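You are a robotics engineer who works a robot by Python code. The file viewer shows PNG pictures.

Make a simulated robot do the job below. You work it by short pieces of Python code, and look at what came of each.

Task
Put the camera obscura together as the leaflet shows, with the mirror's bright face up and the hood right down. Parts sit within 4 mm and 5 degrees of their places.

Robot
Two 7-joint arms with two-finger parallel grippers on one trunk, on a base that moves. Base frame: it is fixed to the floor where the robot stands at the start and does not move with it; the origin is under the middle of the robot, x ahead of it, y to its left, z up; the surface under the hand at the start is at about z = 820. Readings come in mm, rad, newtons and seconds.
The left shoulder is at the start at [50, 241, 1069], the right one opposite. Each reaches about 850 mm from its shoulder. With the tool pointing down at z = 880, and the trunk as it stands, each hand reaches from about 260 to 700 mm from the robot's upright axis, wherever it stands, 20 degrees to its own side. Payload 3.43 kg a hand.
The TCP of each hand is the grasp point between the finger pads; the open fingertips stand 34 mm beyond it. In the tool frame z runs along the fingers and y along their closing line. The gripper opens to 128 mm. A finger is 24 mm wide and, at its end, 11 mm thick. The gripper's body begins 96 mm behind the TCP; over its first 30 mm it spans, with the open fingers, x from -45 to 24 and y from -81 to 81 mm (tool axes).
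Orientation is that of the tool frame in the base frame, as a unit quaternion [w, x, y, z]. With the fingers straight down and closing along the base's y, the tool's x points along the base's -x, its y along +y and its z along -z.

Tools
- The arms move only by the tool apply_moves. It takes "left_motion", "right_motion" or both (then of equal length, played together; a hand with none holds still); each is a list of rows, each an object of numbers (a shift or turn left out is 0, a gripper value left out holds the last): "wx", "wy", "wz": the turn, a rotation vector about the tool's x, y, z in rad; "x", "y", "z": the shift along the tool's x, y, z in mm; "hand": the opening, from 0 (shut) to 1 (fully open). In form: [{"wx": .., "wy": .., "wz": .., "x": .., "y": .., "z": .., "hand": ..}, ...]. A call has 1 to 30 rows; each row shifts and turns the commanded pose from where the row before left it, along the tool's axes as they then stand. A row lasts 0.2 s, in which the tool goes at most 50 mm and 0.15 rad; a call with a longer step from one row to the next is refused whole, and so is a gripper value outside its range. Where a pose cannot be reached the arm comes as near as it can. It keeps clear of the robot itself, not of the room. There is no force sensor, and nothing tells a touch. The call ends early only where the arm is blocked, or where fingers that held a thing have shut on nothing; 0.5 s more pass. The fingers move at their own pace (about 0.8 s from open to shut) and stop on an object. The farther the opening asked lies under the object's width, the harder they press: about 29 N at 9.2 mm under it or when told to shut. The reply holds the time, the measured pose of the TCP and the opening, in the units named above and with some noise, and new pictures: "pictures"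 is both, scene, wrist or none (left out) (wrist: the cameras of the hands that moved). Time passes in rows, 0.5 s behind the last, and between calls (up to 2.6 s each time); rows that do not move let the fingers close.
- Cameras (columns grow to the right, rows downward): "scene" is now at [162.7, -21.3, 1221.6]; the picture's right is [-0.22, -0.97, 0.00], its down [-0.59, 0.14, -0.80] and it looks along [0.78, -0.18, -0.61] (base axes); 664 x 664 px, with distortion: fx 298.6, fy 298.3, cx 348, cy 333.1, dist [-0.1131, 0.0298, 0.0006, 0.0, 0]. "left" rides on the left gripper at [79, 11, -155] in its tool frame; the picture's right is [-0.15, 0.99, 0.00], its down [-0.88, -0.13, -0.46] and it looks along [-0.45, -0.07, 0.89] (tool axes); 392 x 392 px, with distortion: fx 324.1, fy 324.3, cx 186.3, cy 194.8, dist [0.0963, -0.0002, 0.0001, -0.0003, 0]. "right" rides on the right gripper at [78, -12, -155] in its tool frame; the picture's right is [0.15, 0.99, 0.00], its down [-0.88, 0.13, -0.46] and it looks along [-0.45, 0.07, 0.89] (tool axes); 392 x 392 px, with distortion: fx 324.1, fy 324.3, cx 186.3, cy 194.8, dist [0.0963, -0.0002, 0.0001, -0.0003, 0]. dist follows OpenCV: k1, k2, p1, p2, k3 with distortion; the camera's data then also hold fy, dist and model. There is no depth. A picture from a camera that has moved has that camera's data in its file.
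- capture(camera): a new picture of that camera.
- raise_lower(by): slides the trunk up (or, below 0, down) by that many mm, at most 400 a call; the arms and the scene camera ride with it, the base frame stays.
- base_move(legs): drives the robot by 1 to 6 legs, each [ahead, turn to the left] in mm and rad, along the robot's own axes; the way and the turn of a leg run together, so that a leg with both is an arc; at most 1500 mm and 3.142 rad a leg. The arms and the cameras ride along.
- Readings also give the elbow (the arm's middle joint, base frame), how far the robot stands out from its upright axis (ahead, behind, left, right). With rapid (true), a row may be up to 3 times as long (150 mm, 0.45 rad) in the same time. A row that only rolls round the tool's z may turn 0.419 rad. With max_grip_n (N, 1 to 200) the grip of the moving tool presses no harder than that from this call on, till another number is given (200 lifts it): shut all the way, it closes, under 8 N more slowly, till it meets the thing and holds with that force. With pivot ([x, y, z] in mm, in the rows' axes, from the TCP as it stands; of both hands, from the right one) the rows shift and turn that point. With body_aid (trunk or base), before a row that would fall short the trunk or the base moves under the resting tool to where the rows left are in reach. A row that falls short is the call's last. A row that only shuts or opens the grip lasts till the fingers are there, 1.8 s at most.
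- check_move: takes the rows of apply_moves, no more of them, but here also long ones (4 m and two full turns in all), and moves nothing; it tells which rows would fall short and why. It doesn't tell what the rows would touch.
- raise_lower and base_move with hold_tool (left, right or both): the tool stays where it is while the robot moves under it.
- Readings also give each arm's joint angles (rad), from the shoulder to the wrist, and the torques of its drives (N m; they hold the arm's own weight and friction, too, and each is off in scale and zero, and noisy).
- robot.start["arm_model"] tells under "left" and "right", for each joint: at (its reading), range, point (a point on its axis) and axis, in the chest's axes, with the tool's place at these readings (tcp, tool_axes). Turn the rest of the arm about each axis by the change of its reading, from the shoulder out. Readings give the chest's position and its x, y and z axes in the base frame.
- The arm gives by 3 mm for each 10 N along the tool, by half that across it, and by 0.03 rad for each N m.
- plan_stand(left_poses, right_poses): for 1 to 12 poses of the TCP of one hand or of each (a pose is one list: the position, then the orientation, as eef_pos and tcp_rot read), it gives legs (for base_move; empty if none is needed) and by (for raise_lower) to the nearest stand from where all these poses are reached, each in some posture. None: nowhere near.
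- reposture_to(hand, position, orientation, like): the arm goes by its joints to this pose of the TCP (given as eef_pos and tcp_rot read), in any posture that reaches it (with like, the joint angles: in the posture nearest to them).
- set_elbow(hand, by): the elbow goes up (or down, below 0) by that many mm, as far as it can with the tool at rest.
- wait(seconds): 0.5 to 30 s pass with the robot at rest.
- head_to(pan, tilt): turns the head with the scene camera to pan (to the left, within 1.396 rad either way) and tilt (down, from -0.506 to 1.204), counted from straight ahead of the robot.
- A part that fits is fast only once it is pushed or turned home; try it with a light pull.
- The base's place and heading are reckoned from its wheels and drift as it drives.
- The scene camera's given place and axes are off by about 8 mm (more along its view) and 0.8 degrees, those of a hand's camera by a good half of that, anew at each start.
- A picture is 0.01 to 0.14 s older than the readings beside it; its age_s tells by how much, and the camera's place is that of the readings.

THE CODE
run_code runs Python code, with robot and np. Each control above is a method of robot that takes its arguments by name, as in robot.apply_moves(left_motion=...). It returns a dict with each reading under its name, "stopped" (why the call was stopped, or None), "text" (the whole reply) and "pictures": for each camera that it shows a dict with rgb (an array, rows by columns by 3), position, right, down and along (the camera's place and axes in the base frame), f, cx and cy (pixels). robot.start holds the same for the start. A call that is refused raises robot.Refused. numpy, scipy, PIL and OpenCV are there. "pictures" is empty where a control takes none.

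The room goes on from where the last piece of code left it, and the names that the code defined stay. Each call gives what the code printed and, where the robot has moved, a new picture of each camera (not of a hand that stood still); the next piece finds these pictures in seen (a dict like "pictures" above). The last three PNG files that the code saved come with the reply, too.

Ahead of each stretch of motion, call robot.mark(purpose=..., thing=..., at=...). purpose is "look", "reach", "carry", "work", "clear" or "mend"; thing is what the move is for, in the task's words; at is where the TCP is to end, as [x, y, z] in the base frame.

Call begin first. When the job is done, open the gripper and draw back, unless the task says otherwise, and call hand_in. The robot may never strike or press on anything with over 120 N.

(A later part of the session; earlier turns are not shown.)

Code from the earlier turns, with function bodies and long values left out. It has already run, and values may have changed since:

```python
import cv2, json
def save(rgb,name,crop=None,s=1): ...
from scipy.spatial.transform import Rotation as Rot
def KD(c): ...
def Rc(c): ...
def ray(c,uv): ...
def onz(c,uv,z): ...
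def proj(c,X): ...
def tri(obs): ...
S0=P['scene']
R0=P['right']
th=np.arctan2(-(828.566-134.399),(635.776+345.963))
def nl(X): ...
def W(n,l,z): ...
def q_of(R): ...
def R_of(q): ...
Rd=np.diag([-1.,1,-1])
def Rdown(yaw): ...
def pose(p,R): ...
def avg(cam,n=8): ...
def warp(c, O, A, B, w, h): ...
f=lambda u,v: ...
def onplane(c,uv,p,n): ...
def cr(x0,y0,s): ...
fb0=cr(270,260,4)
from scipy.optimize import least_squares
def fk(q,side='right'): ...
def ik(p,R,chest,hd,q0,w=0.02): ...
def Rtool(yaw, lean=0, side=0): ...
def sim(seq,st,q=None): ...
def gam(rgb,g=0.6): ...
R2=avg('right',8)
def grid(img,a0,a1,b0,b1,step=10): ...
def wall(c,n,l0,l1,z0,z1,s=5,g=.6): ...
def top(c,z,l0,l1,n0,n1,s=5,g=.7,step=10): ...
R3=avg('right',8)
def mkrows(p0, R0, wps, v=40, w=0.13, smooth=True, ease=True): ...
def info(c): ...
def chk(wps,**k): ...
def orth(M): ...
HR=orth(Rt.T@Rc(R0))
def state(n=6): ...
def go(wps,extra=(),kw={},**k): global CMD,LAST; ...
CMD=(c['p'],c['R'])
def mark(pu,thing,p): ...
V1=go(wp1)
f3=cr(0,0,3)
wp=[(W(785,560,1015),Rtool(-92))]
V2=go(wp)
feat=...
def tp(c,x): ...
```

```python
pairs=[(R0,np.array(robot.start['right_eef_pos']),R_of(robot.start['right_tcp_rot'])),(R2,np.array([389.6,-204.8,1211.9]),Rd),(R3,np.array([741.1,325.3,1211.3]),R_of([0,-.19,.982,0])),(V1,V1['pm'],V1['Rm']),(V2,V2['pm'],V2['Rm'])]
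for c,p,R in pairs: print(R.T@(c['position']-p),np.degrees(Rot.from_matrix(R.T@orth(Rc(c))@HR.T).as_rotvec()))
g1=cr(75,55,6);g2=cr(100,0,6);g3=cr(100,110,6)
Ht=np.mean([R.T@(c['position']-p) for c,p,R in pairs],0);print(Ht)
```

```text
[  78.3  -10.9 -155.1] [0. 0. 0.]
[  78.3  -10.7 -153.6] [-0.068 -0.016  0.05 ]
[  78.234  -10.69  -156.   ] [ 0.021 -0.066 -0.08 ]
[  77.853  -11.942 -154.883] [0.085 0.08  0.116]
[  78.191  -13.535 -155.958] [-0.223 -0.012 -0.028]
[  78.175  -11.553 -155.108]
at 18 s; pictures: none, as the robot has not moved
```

```python
c=state(1);print(c['position'],V2['position'],c['along'],V2['along'],nl(c['p']), {k:v['position'] for k,v in seen.items()})
Ht=np.array([78.2,-11.6,-155.1])
def corr(c,h,dv=None):
    # apply the mount correction h (tool axes: shift mm, turn deg)
    R=orth(Rc(c))@HR.T
    M=R@Rot.from_rotvec(np.radians(h[3:6])).as_matrix()@HR;pos=c['position']+R@h[:3]
    if dv is not None:
        M=Rot.from_rotvec(np.radians(dv[3:])).as_matrix()@M;pos=pos+dv[:3]
    d=dict(c);d.update(position=pos,right=M[:,0],down=M[:,1],along=M[:,2]);return d
def fproj(c,X):
    Y=(np.atleast_2d(X)-c['position'])@Rc(c); x=Y[:,0]/Y[:,2];y=Y[:,1]/Y[:,2]
    k1,k2,p1,p2,k3=c['dist'];r2=x*x+y*y;f=1+k1*r2+k2*r2**2+k3*r2**3
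    return np.c_[(x*f+2*p1*x*y+p2*(r2+2*x*x))*c['f']+c['cx'],(y*f+p1*(r2+2*y*y)+2*p2*x*y)*c['fy']+c['cy']]
def frame(n,l,z,yaw):
    return W(n,l,z),Rot.from_euler('z',th+np.radians(yaw)).as_matrix()
# box axes: x from rear outer face to the front, y toward the robot, z from the rim
par=dict(bn=782,bl=464,bz=935,byaw=88,hw=54,t=5,L=182,H=106,ca=104,cb=110,g1=166,g2=171,g3=178,gw=5,ra=36,rz=-25,ua=70,uz=-45,lw=6,lz=-10,
  h0=0,h1=0,h2=0,h3=0,h4=0,h5=0)
def Bx(P,e):
    o,R=frame(P['bn'],P['bl'],P['bz'],P['byaw']);return o+np.array(eval(e,{},P) if isinstance(e,str) else e,float)@R.T
OBS=[('V1',Bx,'0,-hw,0',g1(245,1108)),('V1',Bx,'L,-hw,0',g1(1130,756)),('V1',Bx,'t,-hw+t,0',g1(254,1076)),('V1',Bx,'t,-hw+t,-H',g1(336,841)),('V1',Bx,'L,hw,0',g1(910,181)),
('V1',Bx,'L,hw,-H',g1(857,101)),('V1',Bx,'cb,-hw+t,0',g1(745,881)),('V1',Bx,'ca,-hw+t,0',g1(714,894)),('V1',Bx,'cb,hw-t,0',g1(507,412)),('V1',Bx,'ca,hw-t,0',g1(471,429)),
('V1',Bx,'ra,-hw+t,rz',g1(402,973)),('V1',Bx,'ra,-hw+t+gw,rz',g1(386,953)),('V1',Bx,'t+lw,-hw+t,lz',g1(289,1042)),('V1',Bx,'t,-hw+t,lz',g1(262,1055)),
('V2',Bx,'0,-hw,0',g3(783,872)),('V2',Bx,'0,hw,0',g3(61,781)),('V2',Bx,'t,-hw+t,0',g3(756,838)),('V2',Bx,'t,hw-t,0',g3(102,756)),('V2',Bx,'L,-hw,0',g2(1155,157)),
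('V2',Bx,'t,-hw+t,-H',g3(700,524)),('V2',Bx,'t,hw-t,-H',g3(212,461)),('V2',Bx,'cb,-hw+t,0',g3(922,167)),('V2',Bx,'ca,-hw+t,0',g3(911,214)),('V2',Bx,'cb,hw-t,0',g3(146,48)),('V2',Bx,'ca,hw-t,0',g3(144,99)),
('V2',Bx,'ra,-hw+t,rz',g3(776,612)),('V2',Bx,'ra,-hw+t+gw,rz',g3(738,609)),('V2',Bx,'ra,hw-t-gw,rz',g3(176,531)),('V2',Bx,'t+lw,-hw+t,lz',g3(754,768)),('V2',Bx,'t,-hw+t,lz',g3(750,805)),('V2',Bx,'t+lw,hw-t,lz',g3(128,684)),
('V1',Bx,'ua,-hw+t,uz',g1(548,874)),('V2',Bx,'ua,-hw+t,uz',g3(808,365)),('V2',Bx,'ua,-hw+t+gw,uz',g3(778,361)),('V2',Bx,'ua,hw-t-gw,uz',g3(210,281))]
VIEWS={'V1':V1,'V2':V2}
PRI={'h0':(0,3),'h1':(0,3),'h2':(0,4),'h3':(0,.35),'h4':(0,.35),'h5':(0,.35)}
def Wp(P,e): return W(*eval(e,{},P))
def addpt(name,obs):
    X,e=tri([(VIEWS[v],uv) for v,uv in obs]);x=nl(X)
    for i,s in enumerate('nlz'): par[name+'_'+s]=x[i]
    for v,uv in obs: OBS.append((v,Wp,f'{name}_n,{name}_l,{name}_z',uv))
addpt('bc',[('V1',f3(206,723)),('V2',f3(661,846))]);addpt('strut',[('V1',f3(378,124)),('V2',f3(186,275))])
EXTRA=[]
def solve(show=True,sv=(.6,.08)):
    global CV
    ks=list(par);vs=list(VIEWS);x0=np.r_[[par[k] for k in ks],np.zeros(6*len(vs))]
    code=[compile(o[2],'e','eval') for o in OBS]
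    def res(x,det=False):
        P=dict(zip(ks,x));h=np.array([P['h%d'%i] for i in range(6)]);dv=x[len(ks):].reshape(-1,6)
        cv={v:corr(VIEWS[v],h,dv[i]) for i,v in enumerate(vs)}
        e=[fproj(cv[v],F(P,ex))[0]-uv for v,F,ex,uv in OBS]
        if det: return P,cv,e,dv
        return np.r_[np.ravel(e)/.4,[(P[k]-m)/s for k,(m,s) in PRI.items()],(dv/np.r_[[sv[0]]*3,[sv[1]]*3]).ravel(),(x-x0)[:len(ks)]/100,np.concatenate([np.zeros(0)]+[np.ravel(f(P,cv)) for f in EXTRA])]
    s=least_squares(res,x0,loss='soft_l1',f_scale=2)
    P,CV,e,dv=res(s.x,True);par.update(P)
    sd=np.sqrt(np.diag(np.linalg.inv(s.jac.T@s.jac)))
    if show:
        print(', '.join(f'{k}={P[k]:.2f}±{d:.1f}' for k,d in zip(ks,sd)));print('rms',np.sqrt(np.mean(np.square(e))));print(dv)
        for o,x in zip(OBS,e):
            if np.abs(x).max()>.9: print(o[0],o[2],x)
solve()
```

```text
[1000.    74.2 1170.1] [1000.    74.2 1170.1] [-0.221 -0.397 -0.891] [-0.221 -0.397 -0.891] [ 782.005  559.67  1014.823] {'scene': array([ 436.3,  337.3, 1341.2]), 'right': array([1000. ,   74.2, 1170.1]), 'left': array([ 547.5,  654. , 1401.2])}
bn=778.78±1.4, bl=463.21±1.6, bz=925.18±5.3, byaw=87.93±0.4, hw=55.60±0.7, t=5.81±0.2, L=188.75±2.3, H=104.53±1.6, ca=106.74±1.4, cb=113.25±1.5, g1=166.00±100.0, g2=171.00±100.0, g3=178.00±100.0, gw=5.54±0.3, ra=34.96±0.7, rz=-19.69±1.0, ua=69.15±1.0, uz=-37.78±1.2, lw=6.78±0.4, lz=-8.87±0.6, h0=4.81±1.8, h1=-0.09±1.4, h2=-0.08±4.0, h3=0.08±0.1, h4=0.12±0.2, h5=0.05±0.3, bc_n=854.46±2.8, bc_l=336.44±4.3, bc_z=820.12±7.4, strut_n=650.88±1.5, strut_l=568.74±1.4, strut_z=816.68±6.3
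rms 0.3496294900787441
[[-0.157  0.02  -0.185  0.043  0.007 -0.002]
 [ 0.157 -0.02   0.187 -0.021  0.031  0.   ]]
V1 ra,-hw+t,rz [-0.957  0.289]
V2 t+lw,hw-t,lz [-1.739  0.397]
at 18 s; pictures: none, as the robot has not moved
```

```python
wp=[(W(700,330,1020),Rtool(-95,5))]
mark("reach","mirror",W(595,212,870))
V3=go(wp);print(nl(V3['pm']))
save(gam(V3['rgb'],.9),'a.png',None,3)
```

```text
tcp [ 697.3  330.8 1018.1] cmd [ 700.  330. 1020.] rot err deg [-0.05 -0.09 -0.13] open 127.9 
q [ 2.09  1.97 -1.69  1.65 -1.69  1.89 -0.81] tau [ 1.45 -6.73  6.48  0.51  0.05  0.    0.  ] elbow [ 460.  154. 1145.] chest [302.3, 371.5, 1198.7]
[ 697.648  330.771 1019.   ]
at 20 s; pictures: scene, right, a.png
```

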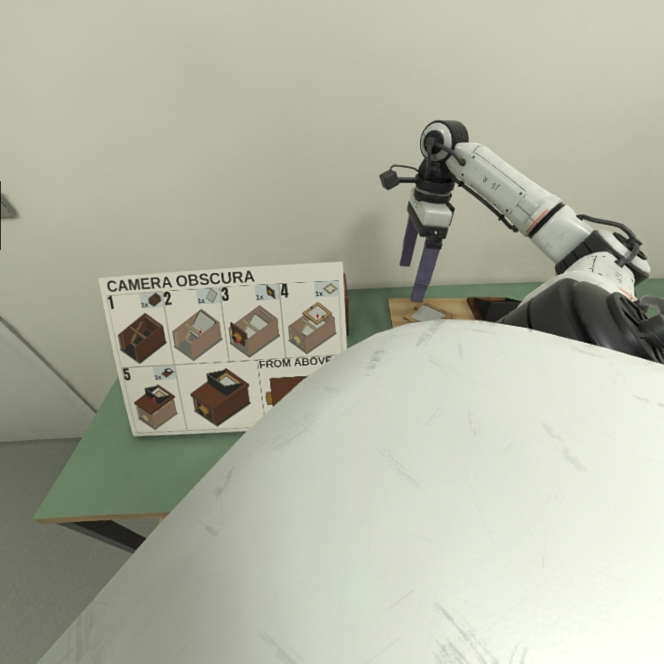

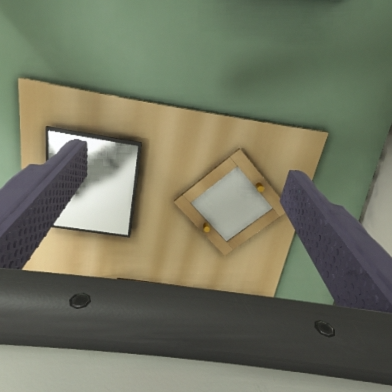

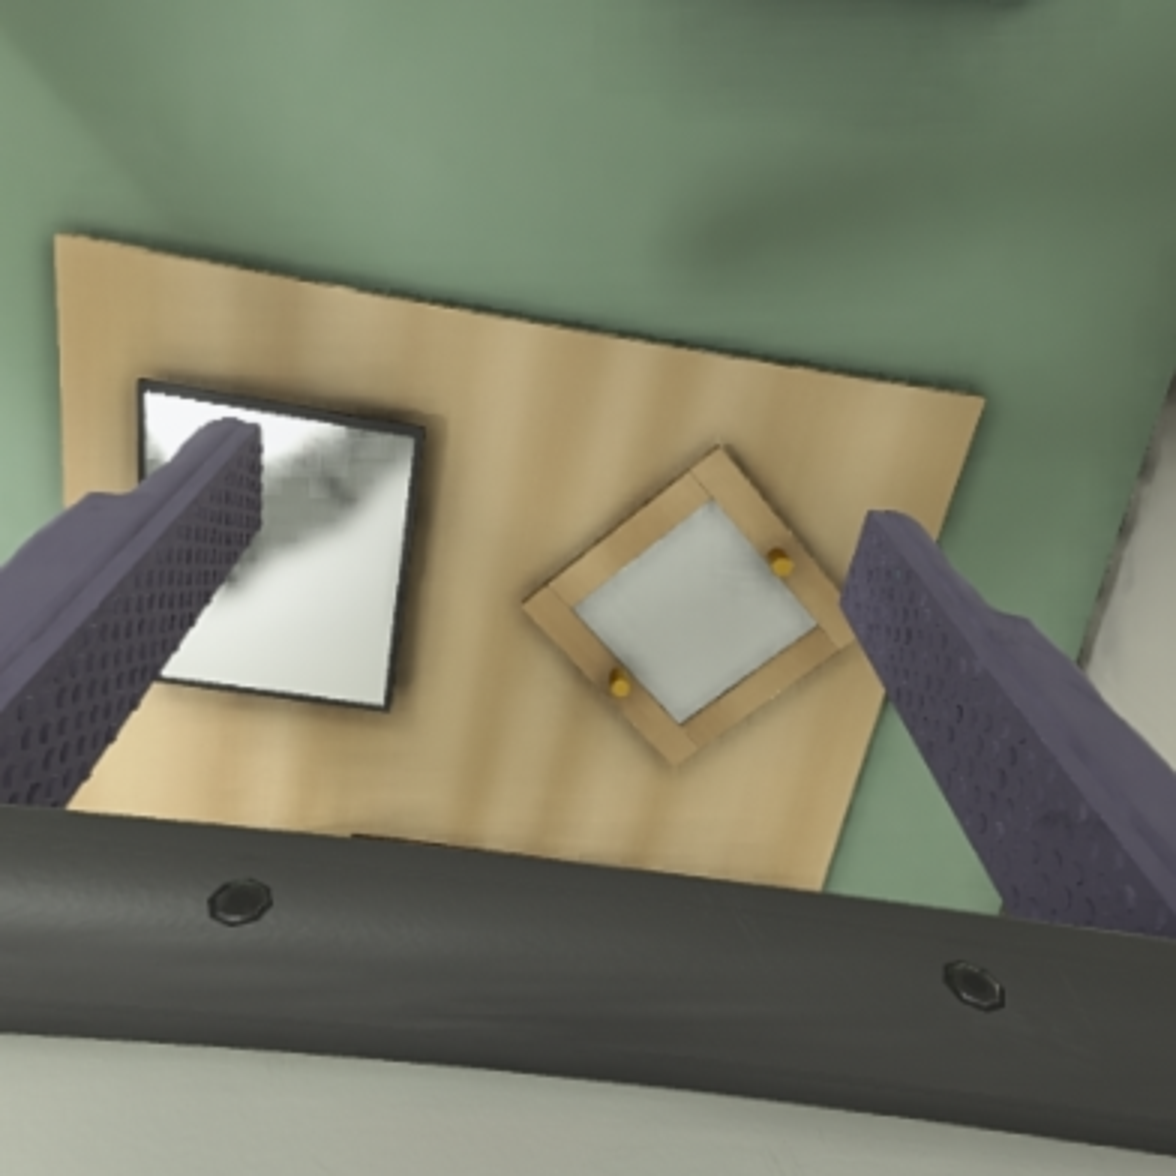

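```python
VIEWS['V3']=V3
OBS.append(('V3',Wp,'bc_n,bc_l,bc_z',f3(985,398)))
solve()
for z in (835,845):
    m=np.array([nl(onz(CV['V3'],f3(*p),z))[:2] for p in [(138,383),(423,433),(389,712)]]);print(z,m,np.linalg.norm(m-np.roll(m,1,0),axis=1))
H=lambda:np.array([par['h%d'%i] for i in range(6)])
# old stand: two right-hand views
r0=corr(R0,H());r2=corr(R2,H());k0=cr(10,130,6);k2=cr(40,125,5)
for n,a,b in [('lensTL',k0(820,768),k2(582,403)),('lensTR',k0(443,439),k2(345,178)),('mirror',k0(937,797),k2(650,472)),('hoodcorner',k0(446,305),k2(299,95)),('lensBR',k0(568,227),k2(408,70))]:
    X,e=tri([(r0,a),(r2,b)]);print(n,nl(X),e)
for n,a,b,s in [('lensTRfront',k0(457,422),k2(356,166),fb0(803,300)),('mirrorBR',k0(937,797),k2(650,472),fb0(439,300)),('hoodcorner',k0(446,305),k2(299,95),fb0(808,428))]:
    X,e=tri([(r0,a),(r2,b),(S0,s)]);print(n,nl(X),e)
```

```text
bn=778.80±1.3, bl=463.48±1.4, bz=926.15±4.4, byaw=88.01±0.3, hw=55.42±0.5, t=5.80±0.2, L=188.15±1.6, H=104.10±1.2, ca=106.41±1.0, cb=112.90±1.0, g1=166.00±100.0, g2=171.00±100.0, g3=178.00±100.0, gw=5.53±0.3, ra=34.87±0.7, rz=-19.58±1.0, ua=68.93±0.8, uz=-37.63±1.1, lw=6.77±0.4, lz=-8.82±0.6, h0=4.57±1.7, h1=-0.36±1.3, h2=-0.07±4.0, h3=0.09±0.1, h4=0.09±0.2, h5=-0.03±0.3, bc_n=854.26±1.8, bc_l=337.65±2.0, bc_z=822.11±4.2, strut_n=651.17±1.3, strut_l=568.45±1.2, strut_z=817.96±5.1
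rms 0.3453526894107388
[[-0.16   0.009 -0.268  0.048  0.006  0.002]
 [ 0.225 -0.042  0.301 -0.028  0.028  0.002]
 [-0.063  0.033 -0.03   0.005  0.008 -0.002]]
V1 ra,-hw+t,rz [-0.95   0.284]
V2 t+lw,hw-t,lz [-1.741  0.404]
835 [[554.477 327.529]
 [651.575 316.693]
 [639.064 202.107]] [151.28   97.701 115.267]
845 [[558.438 329.652]
 [652.72  319.131]
 [640.572 207.869]] [146.891  94.867 111.923]
lensTL [583.899 134.105 924.567] [array([0.8, 0.1]), array([-0.6, -0.1])]
lensTR [574.871  36.368 924.267] [array([0.5, 0.3]), array([-0.4, -0.2])]
mirror [632.264 201.488 831.87 ] [array([0.4, 0. ]), array([-0.3, -0. ])]
hoodcorner [585.935  19.221 868.752] [array([-4.2, -1.7]), array([3.2, 1.4])]
lensBR [571.598  35.56  830.33 ] [array([0.5, 0.3]), array([-0.4, -0.2])]
lensTRfront [564.9    35.715 934.455] [array([0.6, 1.3]), array([-0.1, -0.3]), array([0.5, 0.4])]
mirrorBR [629.971 201.207 837.46 ] [array([1. , 1.4]), array([0.3, 0.7]), array([1.4, 1.2])]
hoodcorner [595.773  18.368 847.011] [array([-4.3, -4. ]), array([2.2, 1. ]), array([-1.8, -1.4])]
at 20 s; pictures: none, as the robot has not moved
```

```python
def tip(pt,R,back=0): return np.array(pt)-R[:,2]*(34+back)
R=Rtool(-96.3,10);wp=[(tip(W(595,218,838),R,58),R,118)]
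V4=go(wp);print(nl(V4['pm']))
save(gam(V4['rgb'],.8),'a.png',None,3)
```

```text
tcp [591.9 201.6 927.1] cmd [593.2 202.1 928.6] rot err deg [0.32 0.14 0.1 ] open 118.2 
q [ 1.81  2.53 -1.68  1.85 -1.59  1.58 -1.13] tau [-5.58 -3.06  6.67  0.3   0.18 -0.02 -0.02] elbow [ 299.   88. 1139.] chest [302.1, 371.4, 1198.9]
[592.804 202.26  927.9  ]
at 22 s; pictures: scene, right, a.png
```

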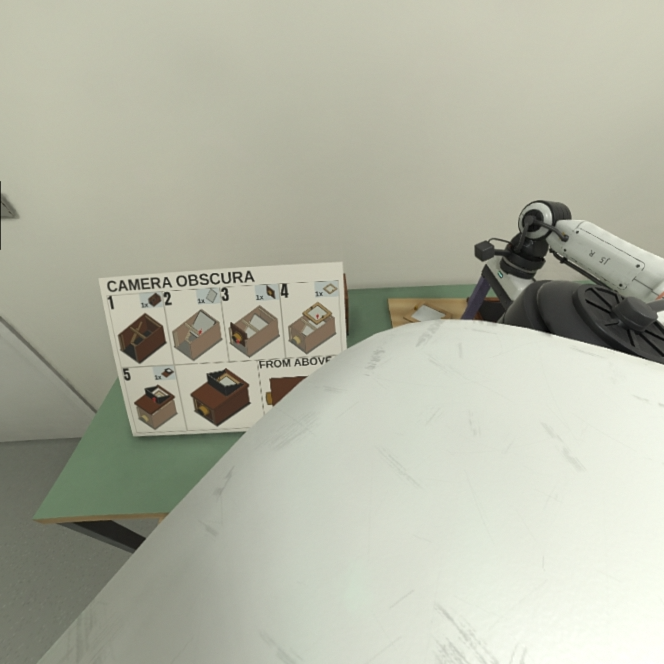

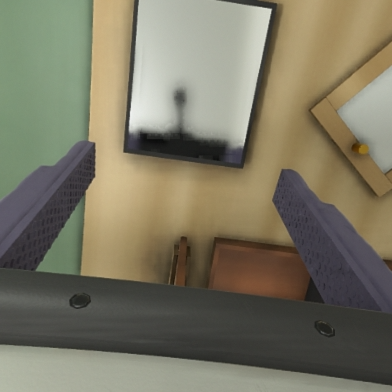

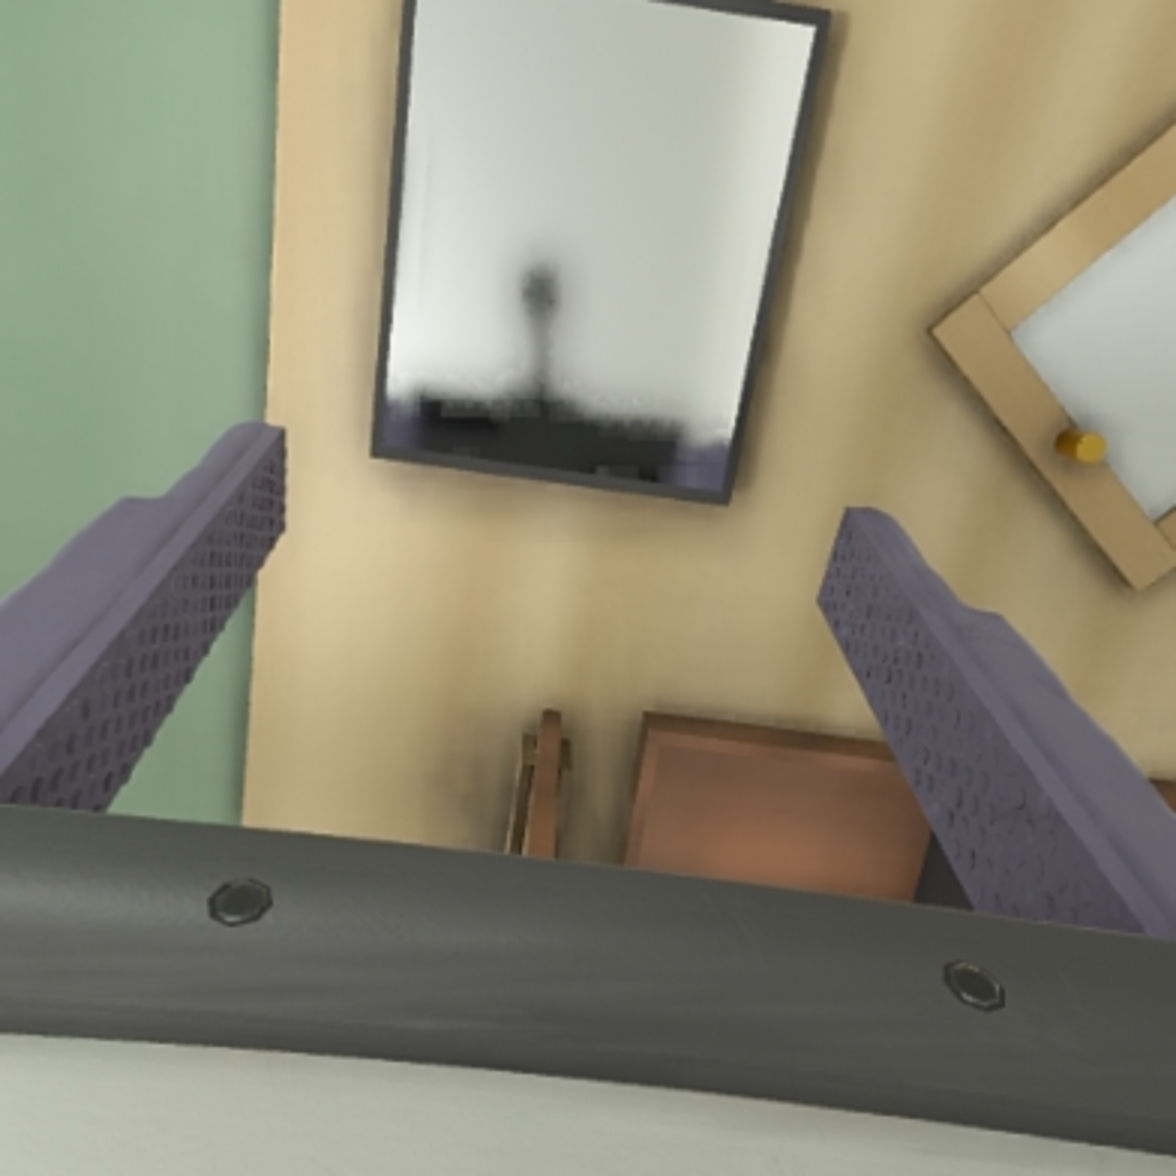

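```python
def patches(items,name,r=12,s=12,cols=4,g=.7):
    tiles=[]
    for c,uv in items:
        x,y=int(round(uv[0])),int(round(uv[1]))
        im=cv2.copyMakeBorder(gam(c['rgb'],g).astype(np.float32),40,40,40,40,cv2.BORDER_CONSTANT)[y+40-r:y+41+r,x+40-r:x+41+r]
        im=np.clip(cv2.resize(im,None,fx=s,fy=s,interpolation=cv2.INTER_CUBIC),0,255).astype(np.uint8)
        px=int((uv[0]-x+r+.5)*s);py=int((uv[1]-y+r+.5)*s)
        cv2.drawMarker(im,(px,py),(255,0,0),cv2.MARKER_CROSS,12,1);cv2.putText(im,'%.1f,%.1f'%tuple(uv),(3,14),0,.5,(0,0,255),1)
        tiles.append(im)
    while len(tiles)%cols: tiles.append(tiles[0]*0)
    save(np.vstack([np.hstack(tiles[i:i+cols]) for i in range(0,len(tiles),cols)]),name)
it=[(V3,f3(*p)) for p in [(138,383),(423,433),(389,712),(145,390),(414,437),(384,705),(522,605),(574,609),(680,724),(712,499),(818,625),(720,447),(620,687),(782,566),(675,767)]]
patches(it,'a.png')
it=[(V4,f3(*p)) for p in [(370,457),(729,505),(829,14),(816,27),(931,331),(1011,333),(1157,519),(1090,447),(1139,591),(286,429),(286,527),(846,507),(817,599)]]+[(V3,f3(*p)) for p in [(262,426),(262,525),(868,511)]]
patches(it,'b.png')
```

```text
at 22 s; pictures: a.png, b.png
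```

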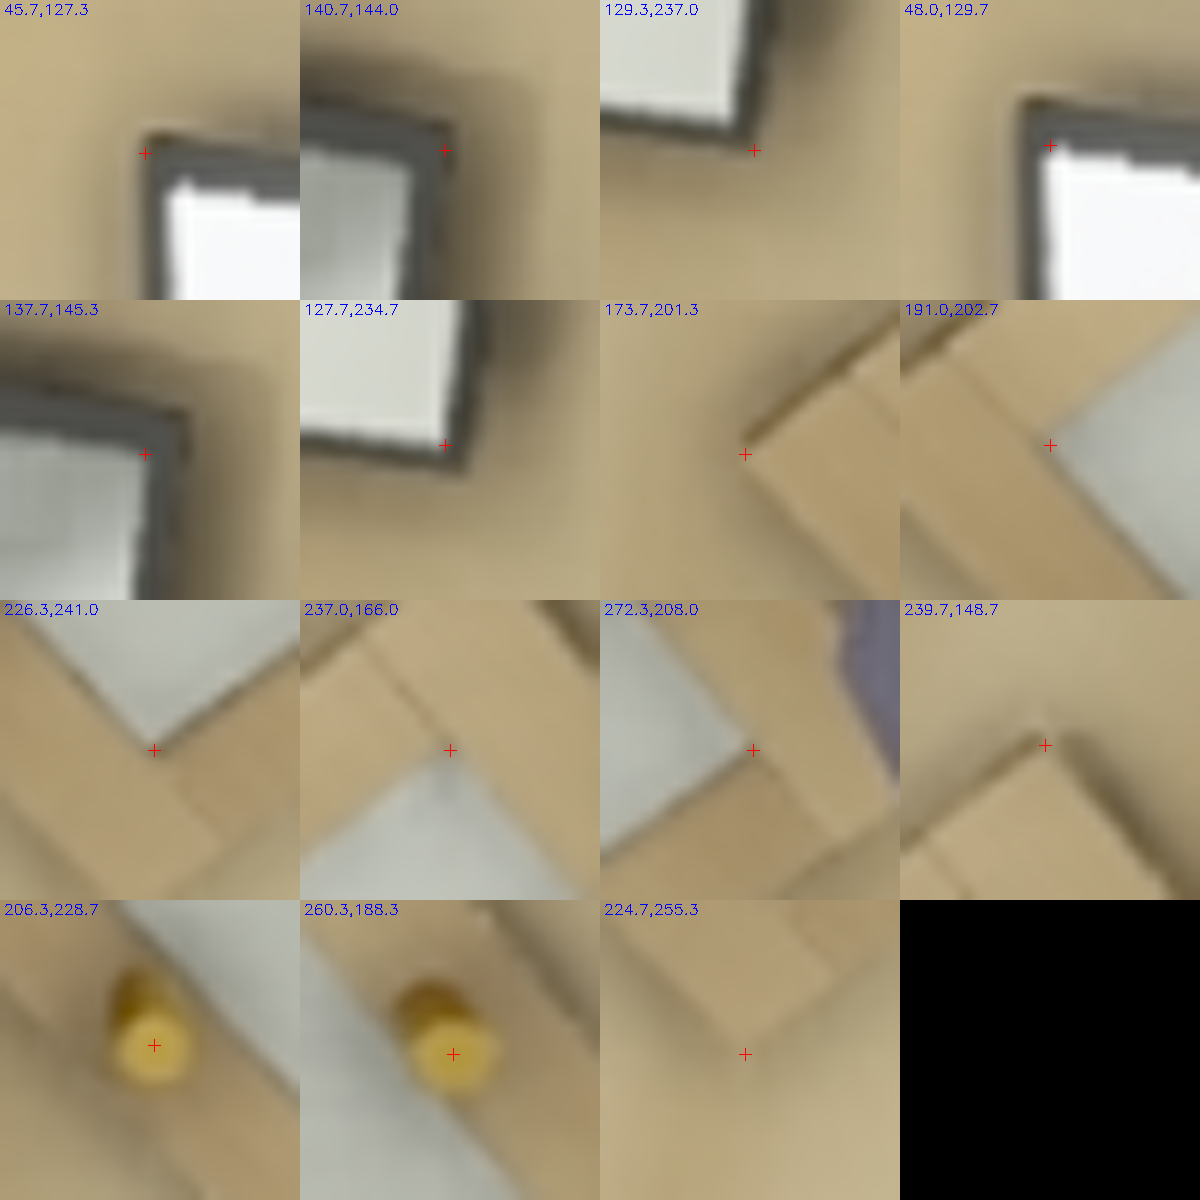

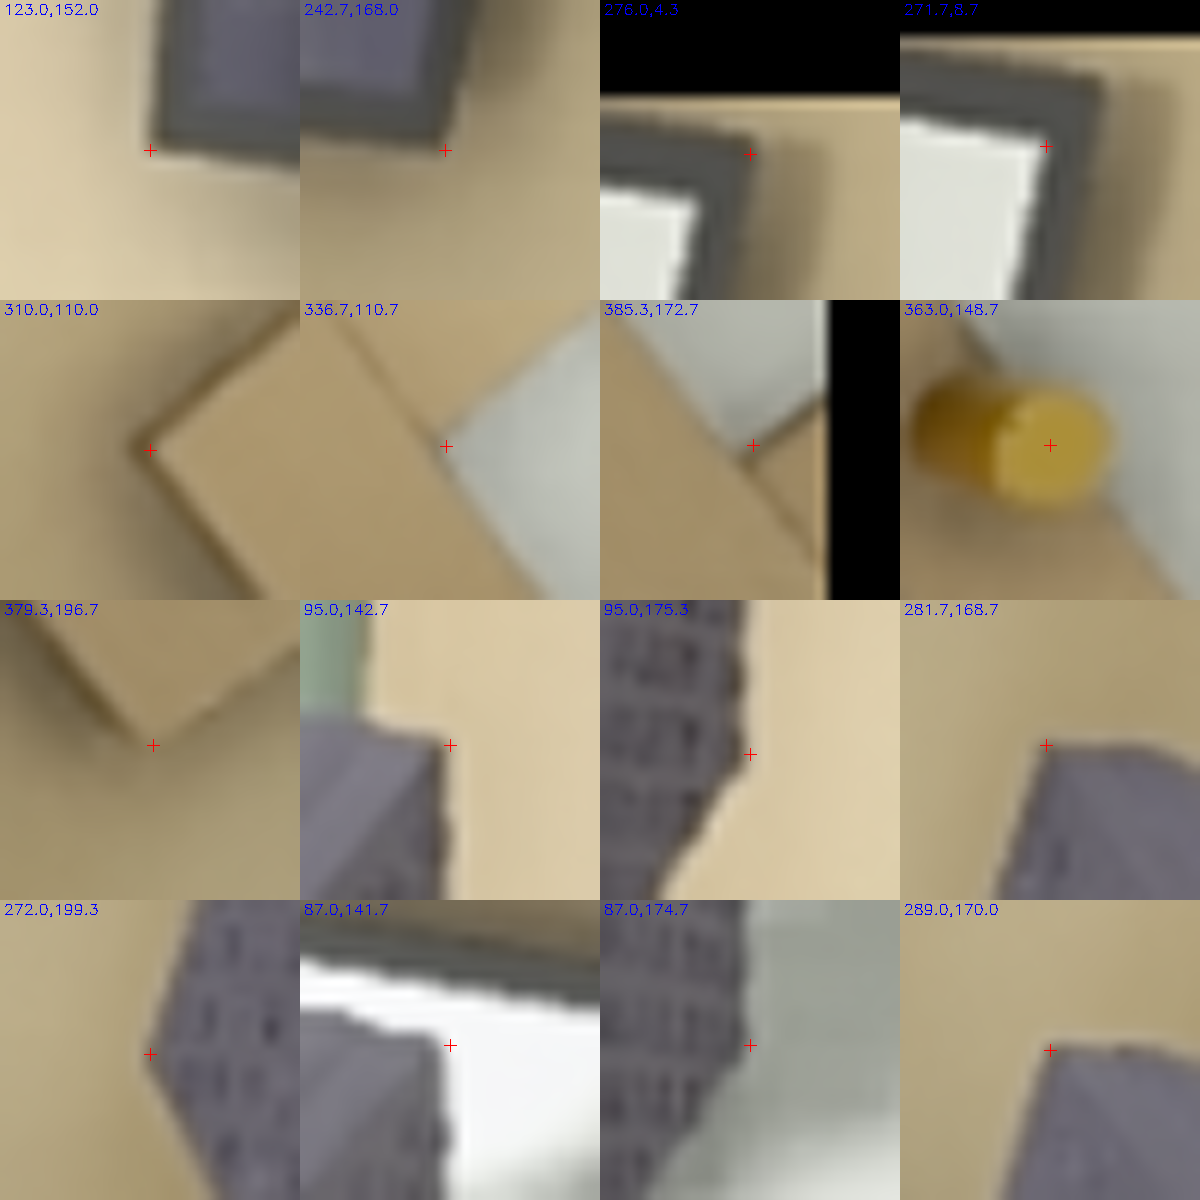

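```python
VIEWS['V4']=V4
def mkF(pre):
    def F(P,e):
        o,R=frame(P[pre+'n'],P[pre+'l'],P[pre+'z'],P[pre+'yaw']);return o+np.array(eval(e,{},P) if isinstance(e,str) else e,float)@R.T
    return F
Mx=mkF('m');Sx=mkF('s')
par.update(mn=592,ml=210,mz=840,myaw=83.7,mL=114,mw=48,mb=2.5,mt=4,sn=752,sl=240,sz=832,syaw=135,sa=46,sb=49,si=33,sj=36,kb=41,kz=10,fw=11.5,fo=0,fz=34)
PRI.update(fw=(11.5,1),fo=(0,.7),fz=(34,.7))
OBS+=[('V3',Mx,'mL,mw,0',(45.7,127.3)),('V3',Mx,'mL,mw,-mt',(45.9,125.6)),('V3',Mx,'mL,-mw,-mt',(141.4,141.9)),('V3',Mx,'0,-mw,0',(129.2,237.1)),('V3',Mx,'mL-mb,mw-mb,0',(47.7,129.8)),('V3',Mx,'mL-mb,-mw+mb,0',(137.9,145.3)),('V3',Mx,'mb,-mw+mb,0',(127.5,235.1)),
('V4',Mx,'0,mw,0',(122.9,152)),('V4',Mx,'0,-mw,0',(242.7,168)),('V4',Mx,'mL,-mw,0',(276.7,2.9)),('V4',Mx,'mL-mb,-mw+mb,0',(271.8,8.2)),
('V3',Sx,'sa,sb,0',(173.7,201.3)),('V3',Sx,'si,sj,0',(190.7,202.7)),('V3',Sx,'-si,sj,0',(226.5,241.6)),('V3',Sx,'si,-sj,0',(237,166)),('V3',Sx,'-si,-sj,0',(272.7,208.5)),('V3',Sx,'sa,-sb,0',(239.7,148.5)),('V3',Sx,'0,kb,kz',(206.4,229)),('V3',Sx,'0,-kb,kz',(260.4,188.4)),('V3',Sx,'-sa,sb,0',(224.7,255.2)),
('V4',Sx,'sa,sb,0',(310.2,110)),('V4',Sx,'si,sj,0',(336.3,110.6)),('V4',Sx,'-si,sj,0',(385,174.3)),('V4',Sx,'0,kb,kz',(363.3,148.7)),('V4',Sx,'-sa,sb,0',(379.3,197))]
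def fing(P,cv):
    c=corr(V4,np.array([P['h%d'%i] for i in range(6)]));c['p']=V4['position']-V4['R']@Ht
    fw,fz=P['fw'],P['fz'];o=[]
    for op,uv in [(118.2,[(94.7,142.5),(94.9,175.8),(281.7,168.5),(271.8,199.8)]),(127.9,[(86.5,141.2),(86.9,175),(289,169.6),(279.3,200.3)])]:
        y=op/2+P['fo'];o.append((fproj(c,tp(c,[[fw,-y,fz],[-fw,-y,fz],[fw,y,fz],[-fw,y,fz]]))-uv)/.8)
    return np.array(o)
EXTRA.append(fing)
solve();print(fing(par,CV)*.8)
```

```text
bn=778.35±0.6, bl=463.16±1.3, bz=931.74±2.3, byaw=87.99±0.1, hw=55.12±0.4, t=5.76±0.2, L=187.17±1.3, H=103.76±1.2, ca=105.81±0.8, cb=112.27±0.8, g1=166.00±100.0, g2=171.00±100.0, g3=178.00±100.0, gw=5.50±0.3, ra=34.67±0.6, rz=-19.52±1.0, ua=68.56±0.7, uz=-37.46±1.1, lw=6.73±0.4, lz=-8.79±0.6, h0=3.12±0.9, h1=-1.21±0.6, h2=-4.36±1.8, h3=0.06±0.1, h4=0.15±0.1, h5=-0.02±0.1, bc_n=854.07±1.0, bc_l=336.39±1.2, bc_z=826.06±2.8, strut_n=651.25±1.0, strut_l=567.53±0.9, strut_z=823.41±3.5, mn=590.13±0.7, ml=204.97±1.0, mz=837.80±2.5, myaw=83.96±0.2, mL=117.11±0.7, mw=49.22±0.3, mb=2.85±0.2, mt=3.36±1.3, sn=759.06±0.9, sl=245.25±0.9, sz=830.11±2.6, syaw=134.08±0.2, sa=49.11±0.3, sb=48.95±0.3, si=34.95±0.3, sj=34.69±0.3, kb=39.21±0.3, kz=10.57±0.5, fw=11.32±0.2, fo=-0.03±0.5, fz=34.13±0.7
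rms 0.315062371247057
[[-0.358  0.146 -0.364  0.054  0.034 -0.006]
 [ 0.39  -0.242  0.416 -0.039  0.02   0.009]
 [ 0.195 -0.171 -0.32  -0.009 -0.027  0.032]
 [-0.225  0.268  0.271  0.012  0.015 -0.012]]
V1 ra,-hw+t,rz [-0.939  0.28 ]
V2 t+lw,hw-t,lz [-1.761  0.419]
[[[ 0.279 -0.139]
  [-0.507  0.097]
  [-0.148  0.184]
  [ 0.186 -0.098]]

 [[ 0.353 -0.04 ]
  [-0.222 -0.146]
  [ 0.032  0.089]
  [-0.198  0.349]]]
at 22 s; pictures: none, as the robot has not moved
```

```python
def comp(c):
    # what the arm fell short of its order at picture c
    p=(c['position']-c['R']@Ht+c['pm'])/2;R=Rot.from_matrix([c['R'],c['Rm']]).mean().as_matrix()
    return CMD[0]-p,CMD[1]@R.T
dp,dR=comp(V4);print(nl(dp),np.degrees(Rot.from_matrix(dR).as_rotvec()))
R=Rtool(par['myaw']-180,15);pt=Mx(par,[10,0,0]);pt[2]=833
wp=[(tip(pt,R,18)+dp,dR@R),(tip(pt,R)+dp,dR@R)]
chk(wp,v=16)
mark("reach","mirror",wp[-1][0])
V5=go(wp,v=16);print(nl(V5['pm']),nl(tip(pt,R)))
save(gam(V5['rgb'],.8),'a.png',None,3)
```

```text
[0.91  0.195 1.105] [-0.32  -0.179 -0.025]
5 rows
every row is in reach
tcp [588.3 206.1 866. ] cmd [591.2 206.4 866.9] rot err deg [ 0.29 -0.16  0.28] open 118.2 
q [ 1.71  2.53 -1.88  1.78 -1.49  1.28 -1.24] tau [-5.82 -0.91  6.78  0.34  0.38 -0.12 -0.1 ] elbow [ 296.   82. 1158.] chest [302.1, 371.4, 1198.5]
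[589.614 206.25  866.6  ] [590.255 206.163 865.841]
at 23 s; pictures: scene, right, a.png
```

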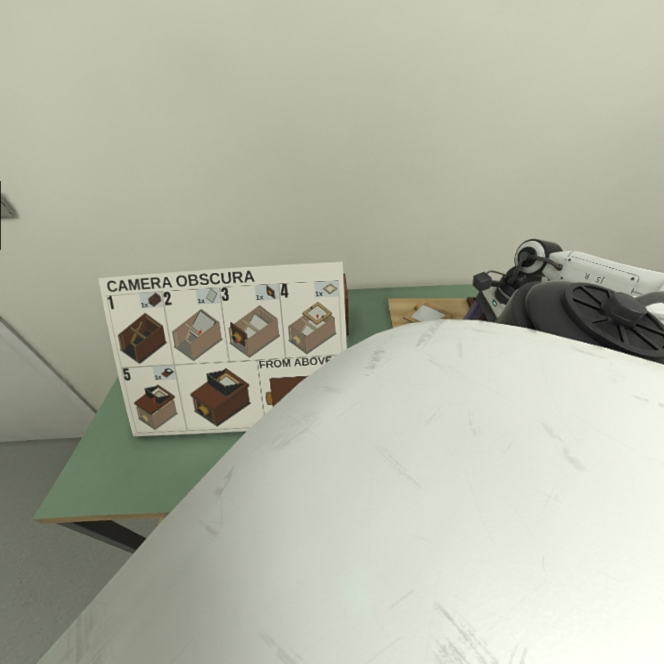

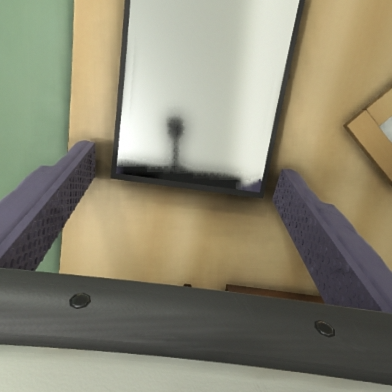

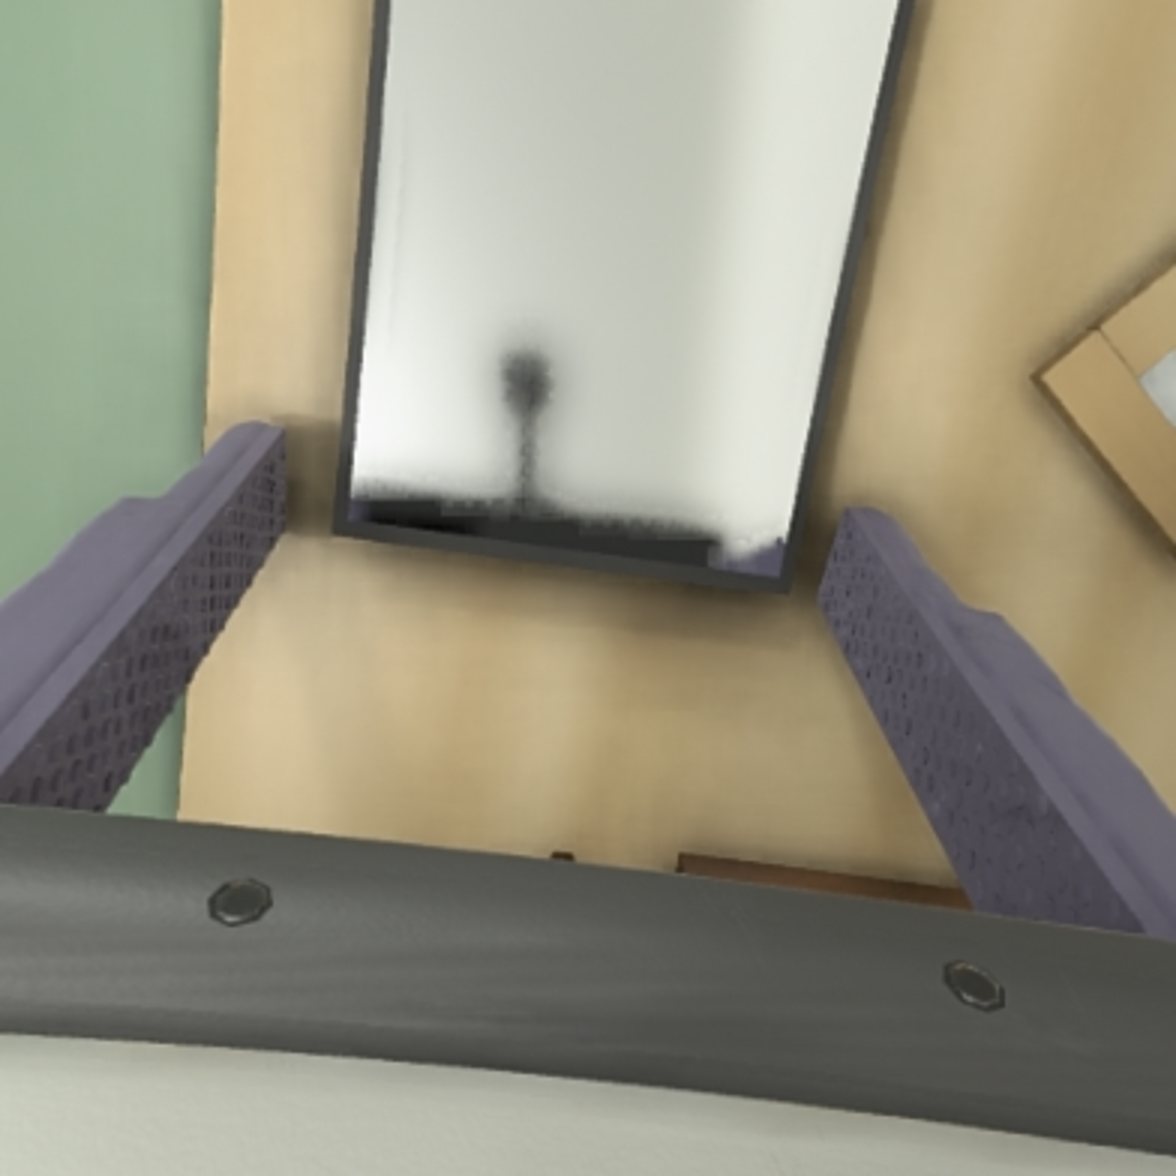

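```python
VIEWS['V5']=V5
OBS+=[('V5',Mx,'0,mw,0',f3(332,533)),('V5',Mx,'0,-mw,0',f3(789,594)),('V5',Sx,'sa,sb,0',f3(1040,378)),('V5',Sx,'si,sj,0',f3(1139,377))]
addpt('hc',[('V4',f3(643,712)),('V5',f3(679,854)),('V3',f3(351,834))])
solve();print(nl(tp(V5,[[12,0,34],[-12,0,34]])[0]))
```

```text
bn=778.24±0.6, bl=463.24±1.2, bz=932.01±2.3, byaw=87.96±0.1, hw=55.13±0.4, t=5.76±0.2, L=187.18±1.3, H=103.79±1.2, ca=105.82±0.8, cb=112.27±0.8, g1=166.00±100.0, g2=171.00±100.0, g3=178.00±100.0, gw=5.50±0.3, ra=34.67±0.6, rz=-19.53±1.0, ua=68.56±0.7, uz=-37.48±1.1, lw=6.73±0.4, lz=-8.80±0.6, h0=3.20±0.9, h1=-1.14±0.5, h2=-4.66±1.8, h3=0.07±0.1, h4=0.16±0.1, h5=0.01±0.1, bc_n=853.79±1.0, bc_l=336.70±1.2, bc_z=826.63±2.7, strut_n=651.18±1.0, strut_l=567.69±0.9, strut_z=823.73±3.5, mn=589.80±0.5, ml=205.18±0.7, mz=837.50±2.2, myaw=83.88±0.2, mL=117.27±0.6, mw=49.24±0.3, mb=2.84±0.2, mt=3.17±1.3, sn=758.98±0.8, sl=245.42±0.8, sz=829.85±2.2, syaw=134.08±0.2, sa=49.08±0.3, sb=49.13±0.3, si=35.03±0.2, sj=34.64±0.2, kb=39.26±0.3, kz=10.62±0.5, fw=11.33±0.2, fo=0.04±0.5, fz=34.10±0.7, hc_n=620.39±0.6, hc_l=132.43±1.3, hc_z=825.67±2.7
rms 0.30801824703411385
[[-0.306  0.141 -0.362  0.054  0.026 -0.003]
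 [ 0.354 -0.231  0.416 -0.042  0.022  0.008]
 [ 0.259 -0.032 -0.432  0.004 -0.036  0.015]
 [-0.314  0.483  0.113  0.026  0.023 -0.006]
 [ 0.008 -0.344  0.253 -0.02   0.002  0.003]]
V1 ra,-hw+t,rz [-0.942  0.28 ]
V2 t+lw,hw-t,lz [-1.758  0.414]
[590.463 226.27  836.185]
at 23 s; pictures: none, as the robot has not moved
```

```python
wp=[(CMD[0]+W(1.0,0,-2),CMD[1],108)]
V6=go(wp,extra=[dict(hand=0.70),dict(hand=0.0)]);print(nl(V6['pm']))
save(gam(V6['rgb'],.8),'a.png',(60,100,330,240),4)
```

```text
tcp [589.9 204.8 865.1] cmd [592.2 206.4 864.9] rot err deg [ 0.24 -0.18  0.31] open 97.6 
q [ 1.69  2.52 -1.89  1.78 -1.47  1.25 -1.24] tau [-5.6  -1.2   6.48  0.87  0.27 -0.28 -0.02] elbow [ 300.   82. 1164.] chest [302.1, 371.4, 1198.4]
[591.11  205.348 865.7  ]
at 24 s; pictures: scene, right, a.png
```

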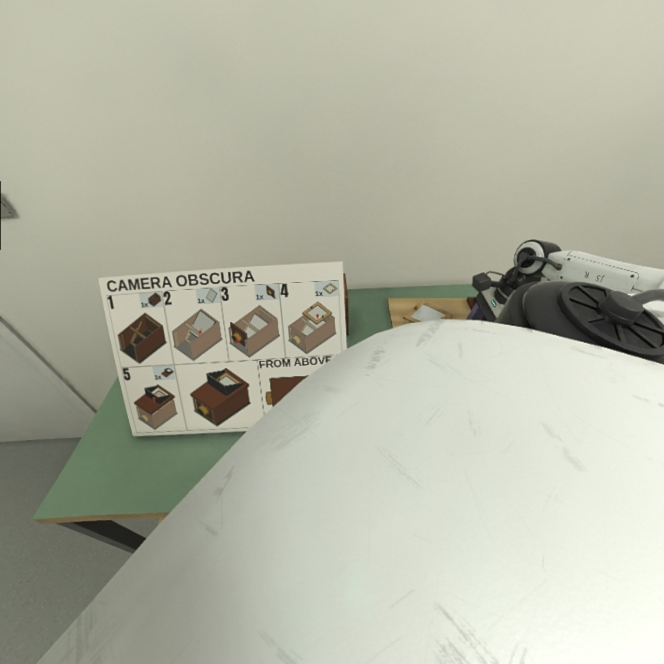

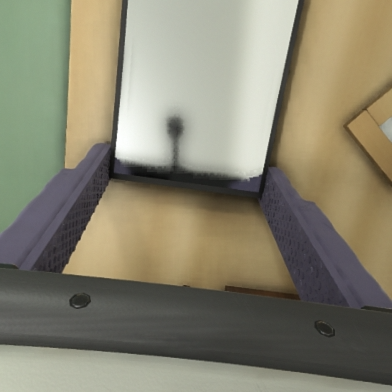

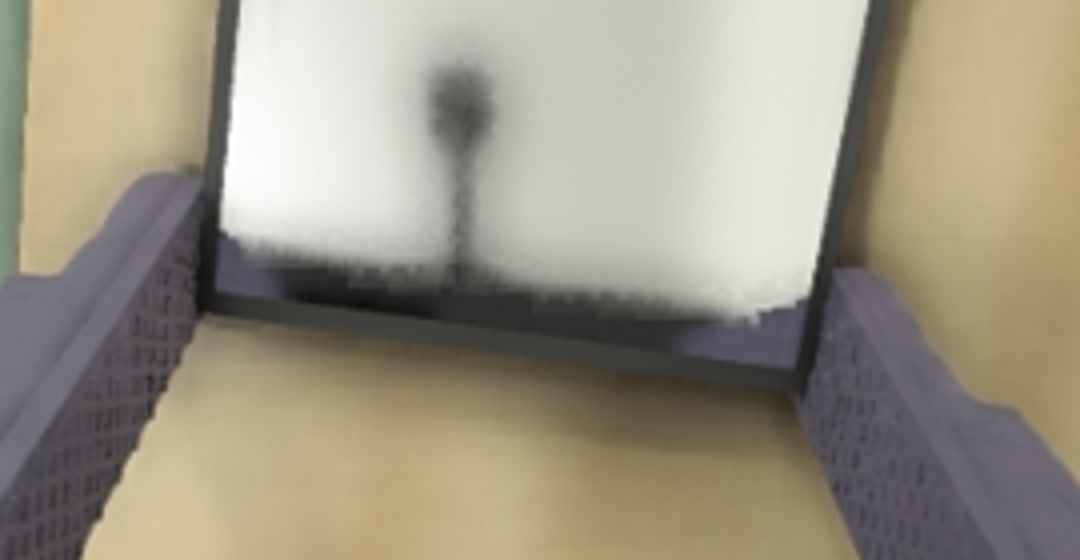

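```python
mark("carry","mirror",W(778,490,968))
wp=[(CMD[0]+W(0,0,20),CMD[1]),(CMD[0]+W(15,5,60),CMD[1])]
V7=go(wp,v=18)
save(np.hstack([gam(V6['rgb'],.8),gam(V7['rgb'],.8)]),'a.png',None,1.7)
```

```text
tcp [605.5 209.9 924.3] cmd [607.2 211.4 924.9] rot err deg [ 0.31 -0.39  0.27] open 97.6 
q [ 1.53  2.48 -1.71  1.79 -1.34  1.3  -1.21] tau [-5.37  0.37  6.96 -0.46  0.34 -0.18 -0.03] elbow [ 310.   82. 1204.] chest [303.6, 371.3, 1197.7]
at 25 s; pictures: scene, right, a.png
```

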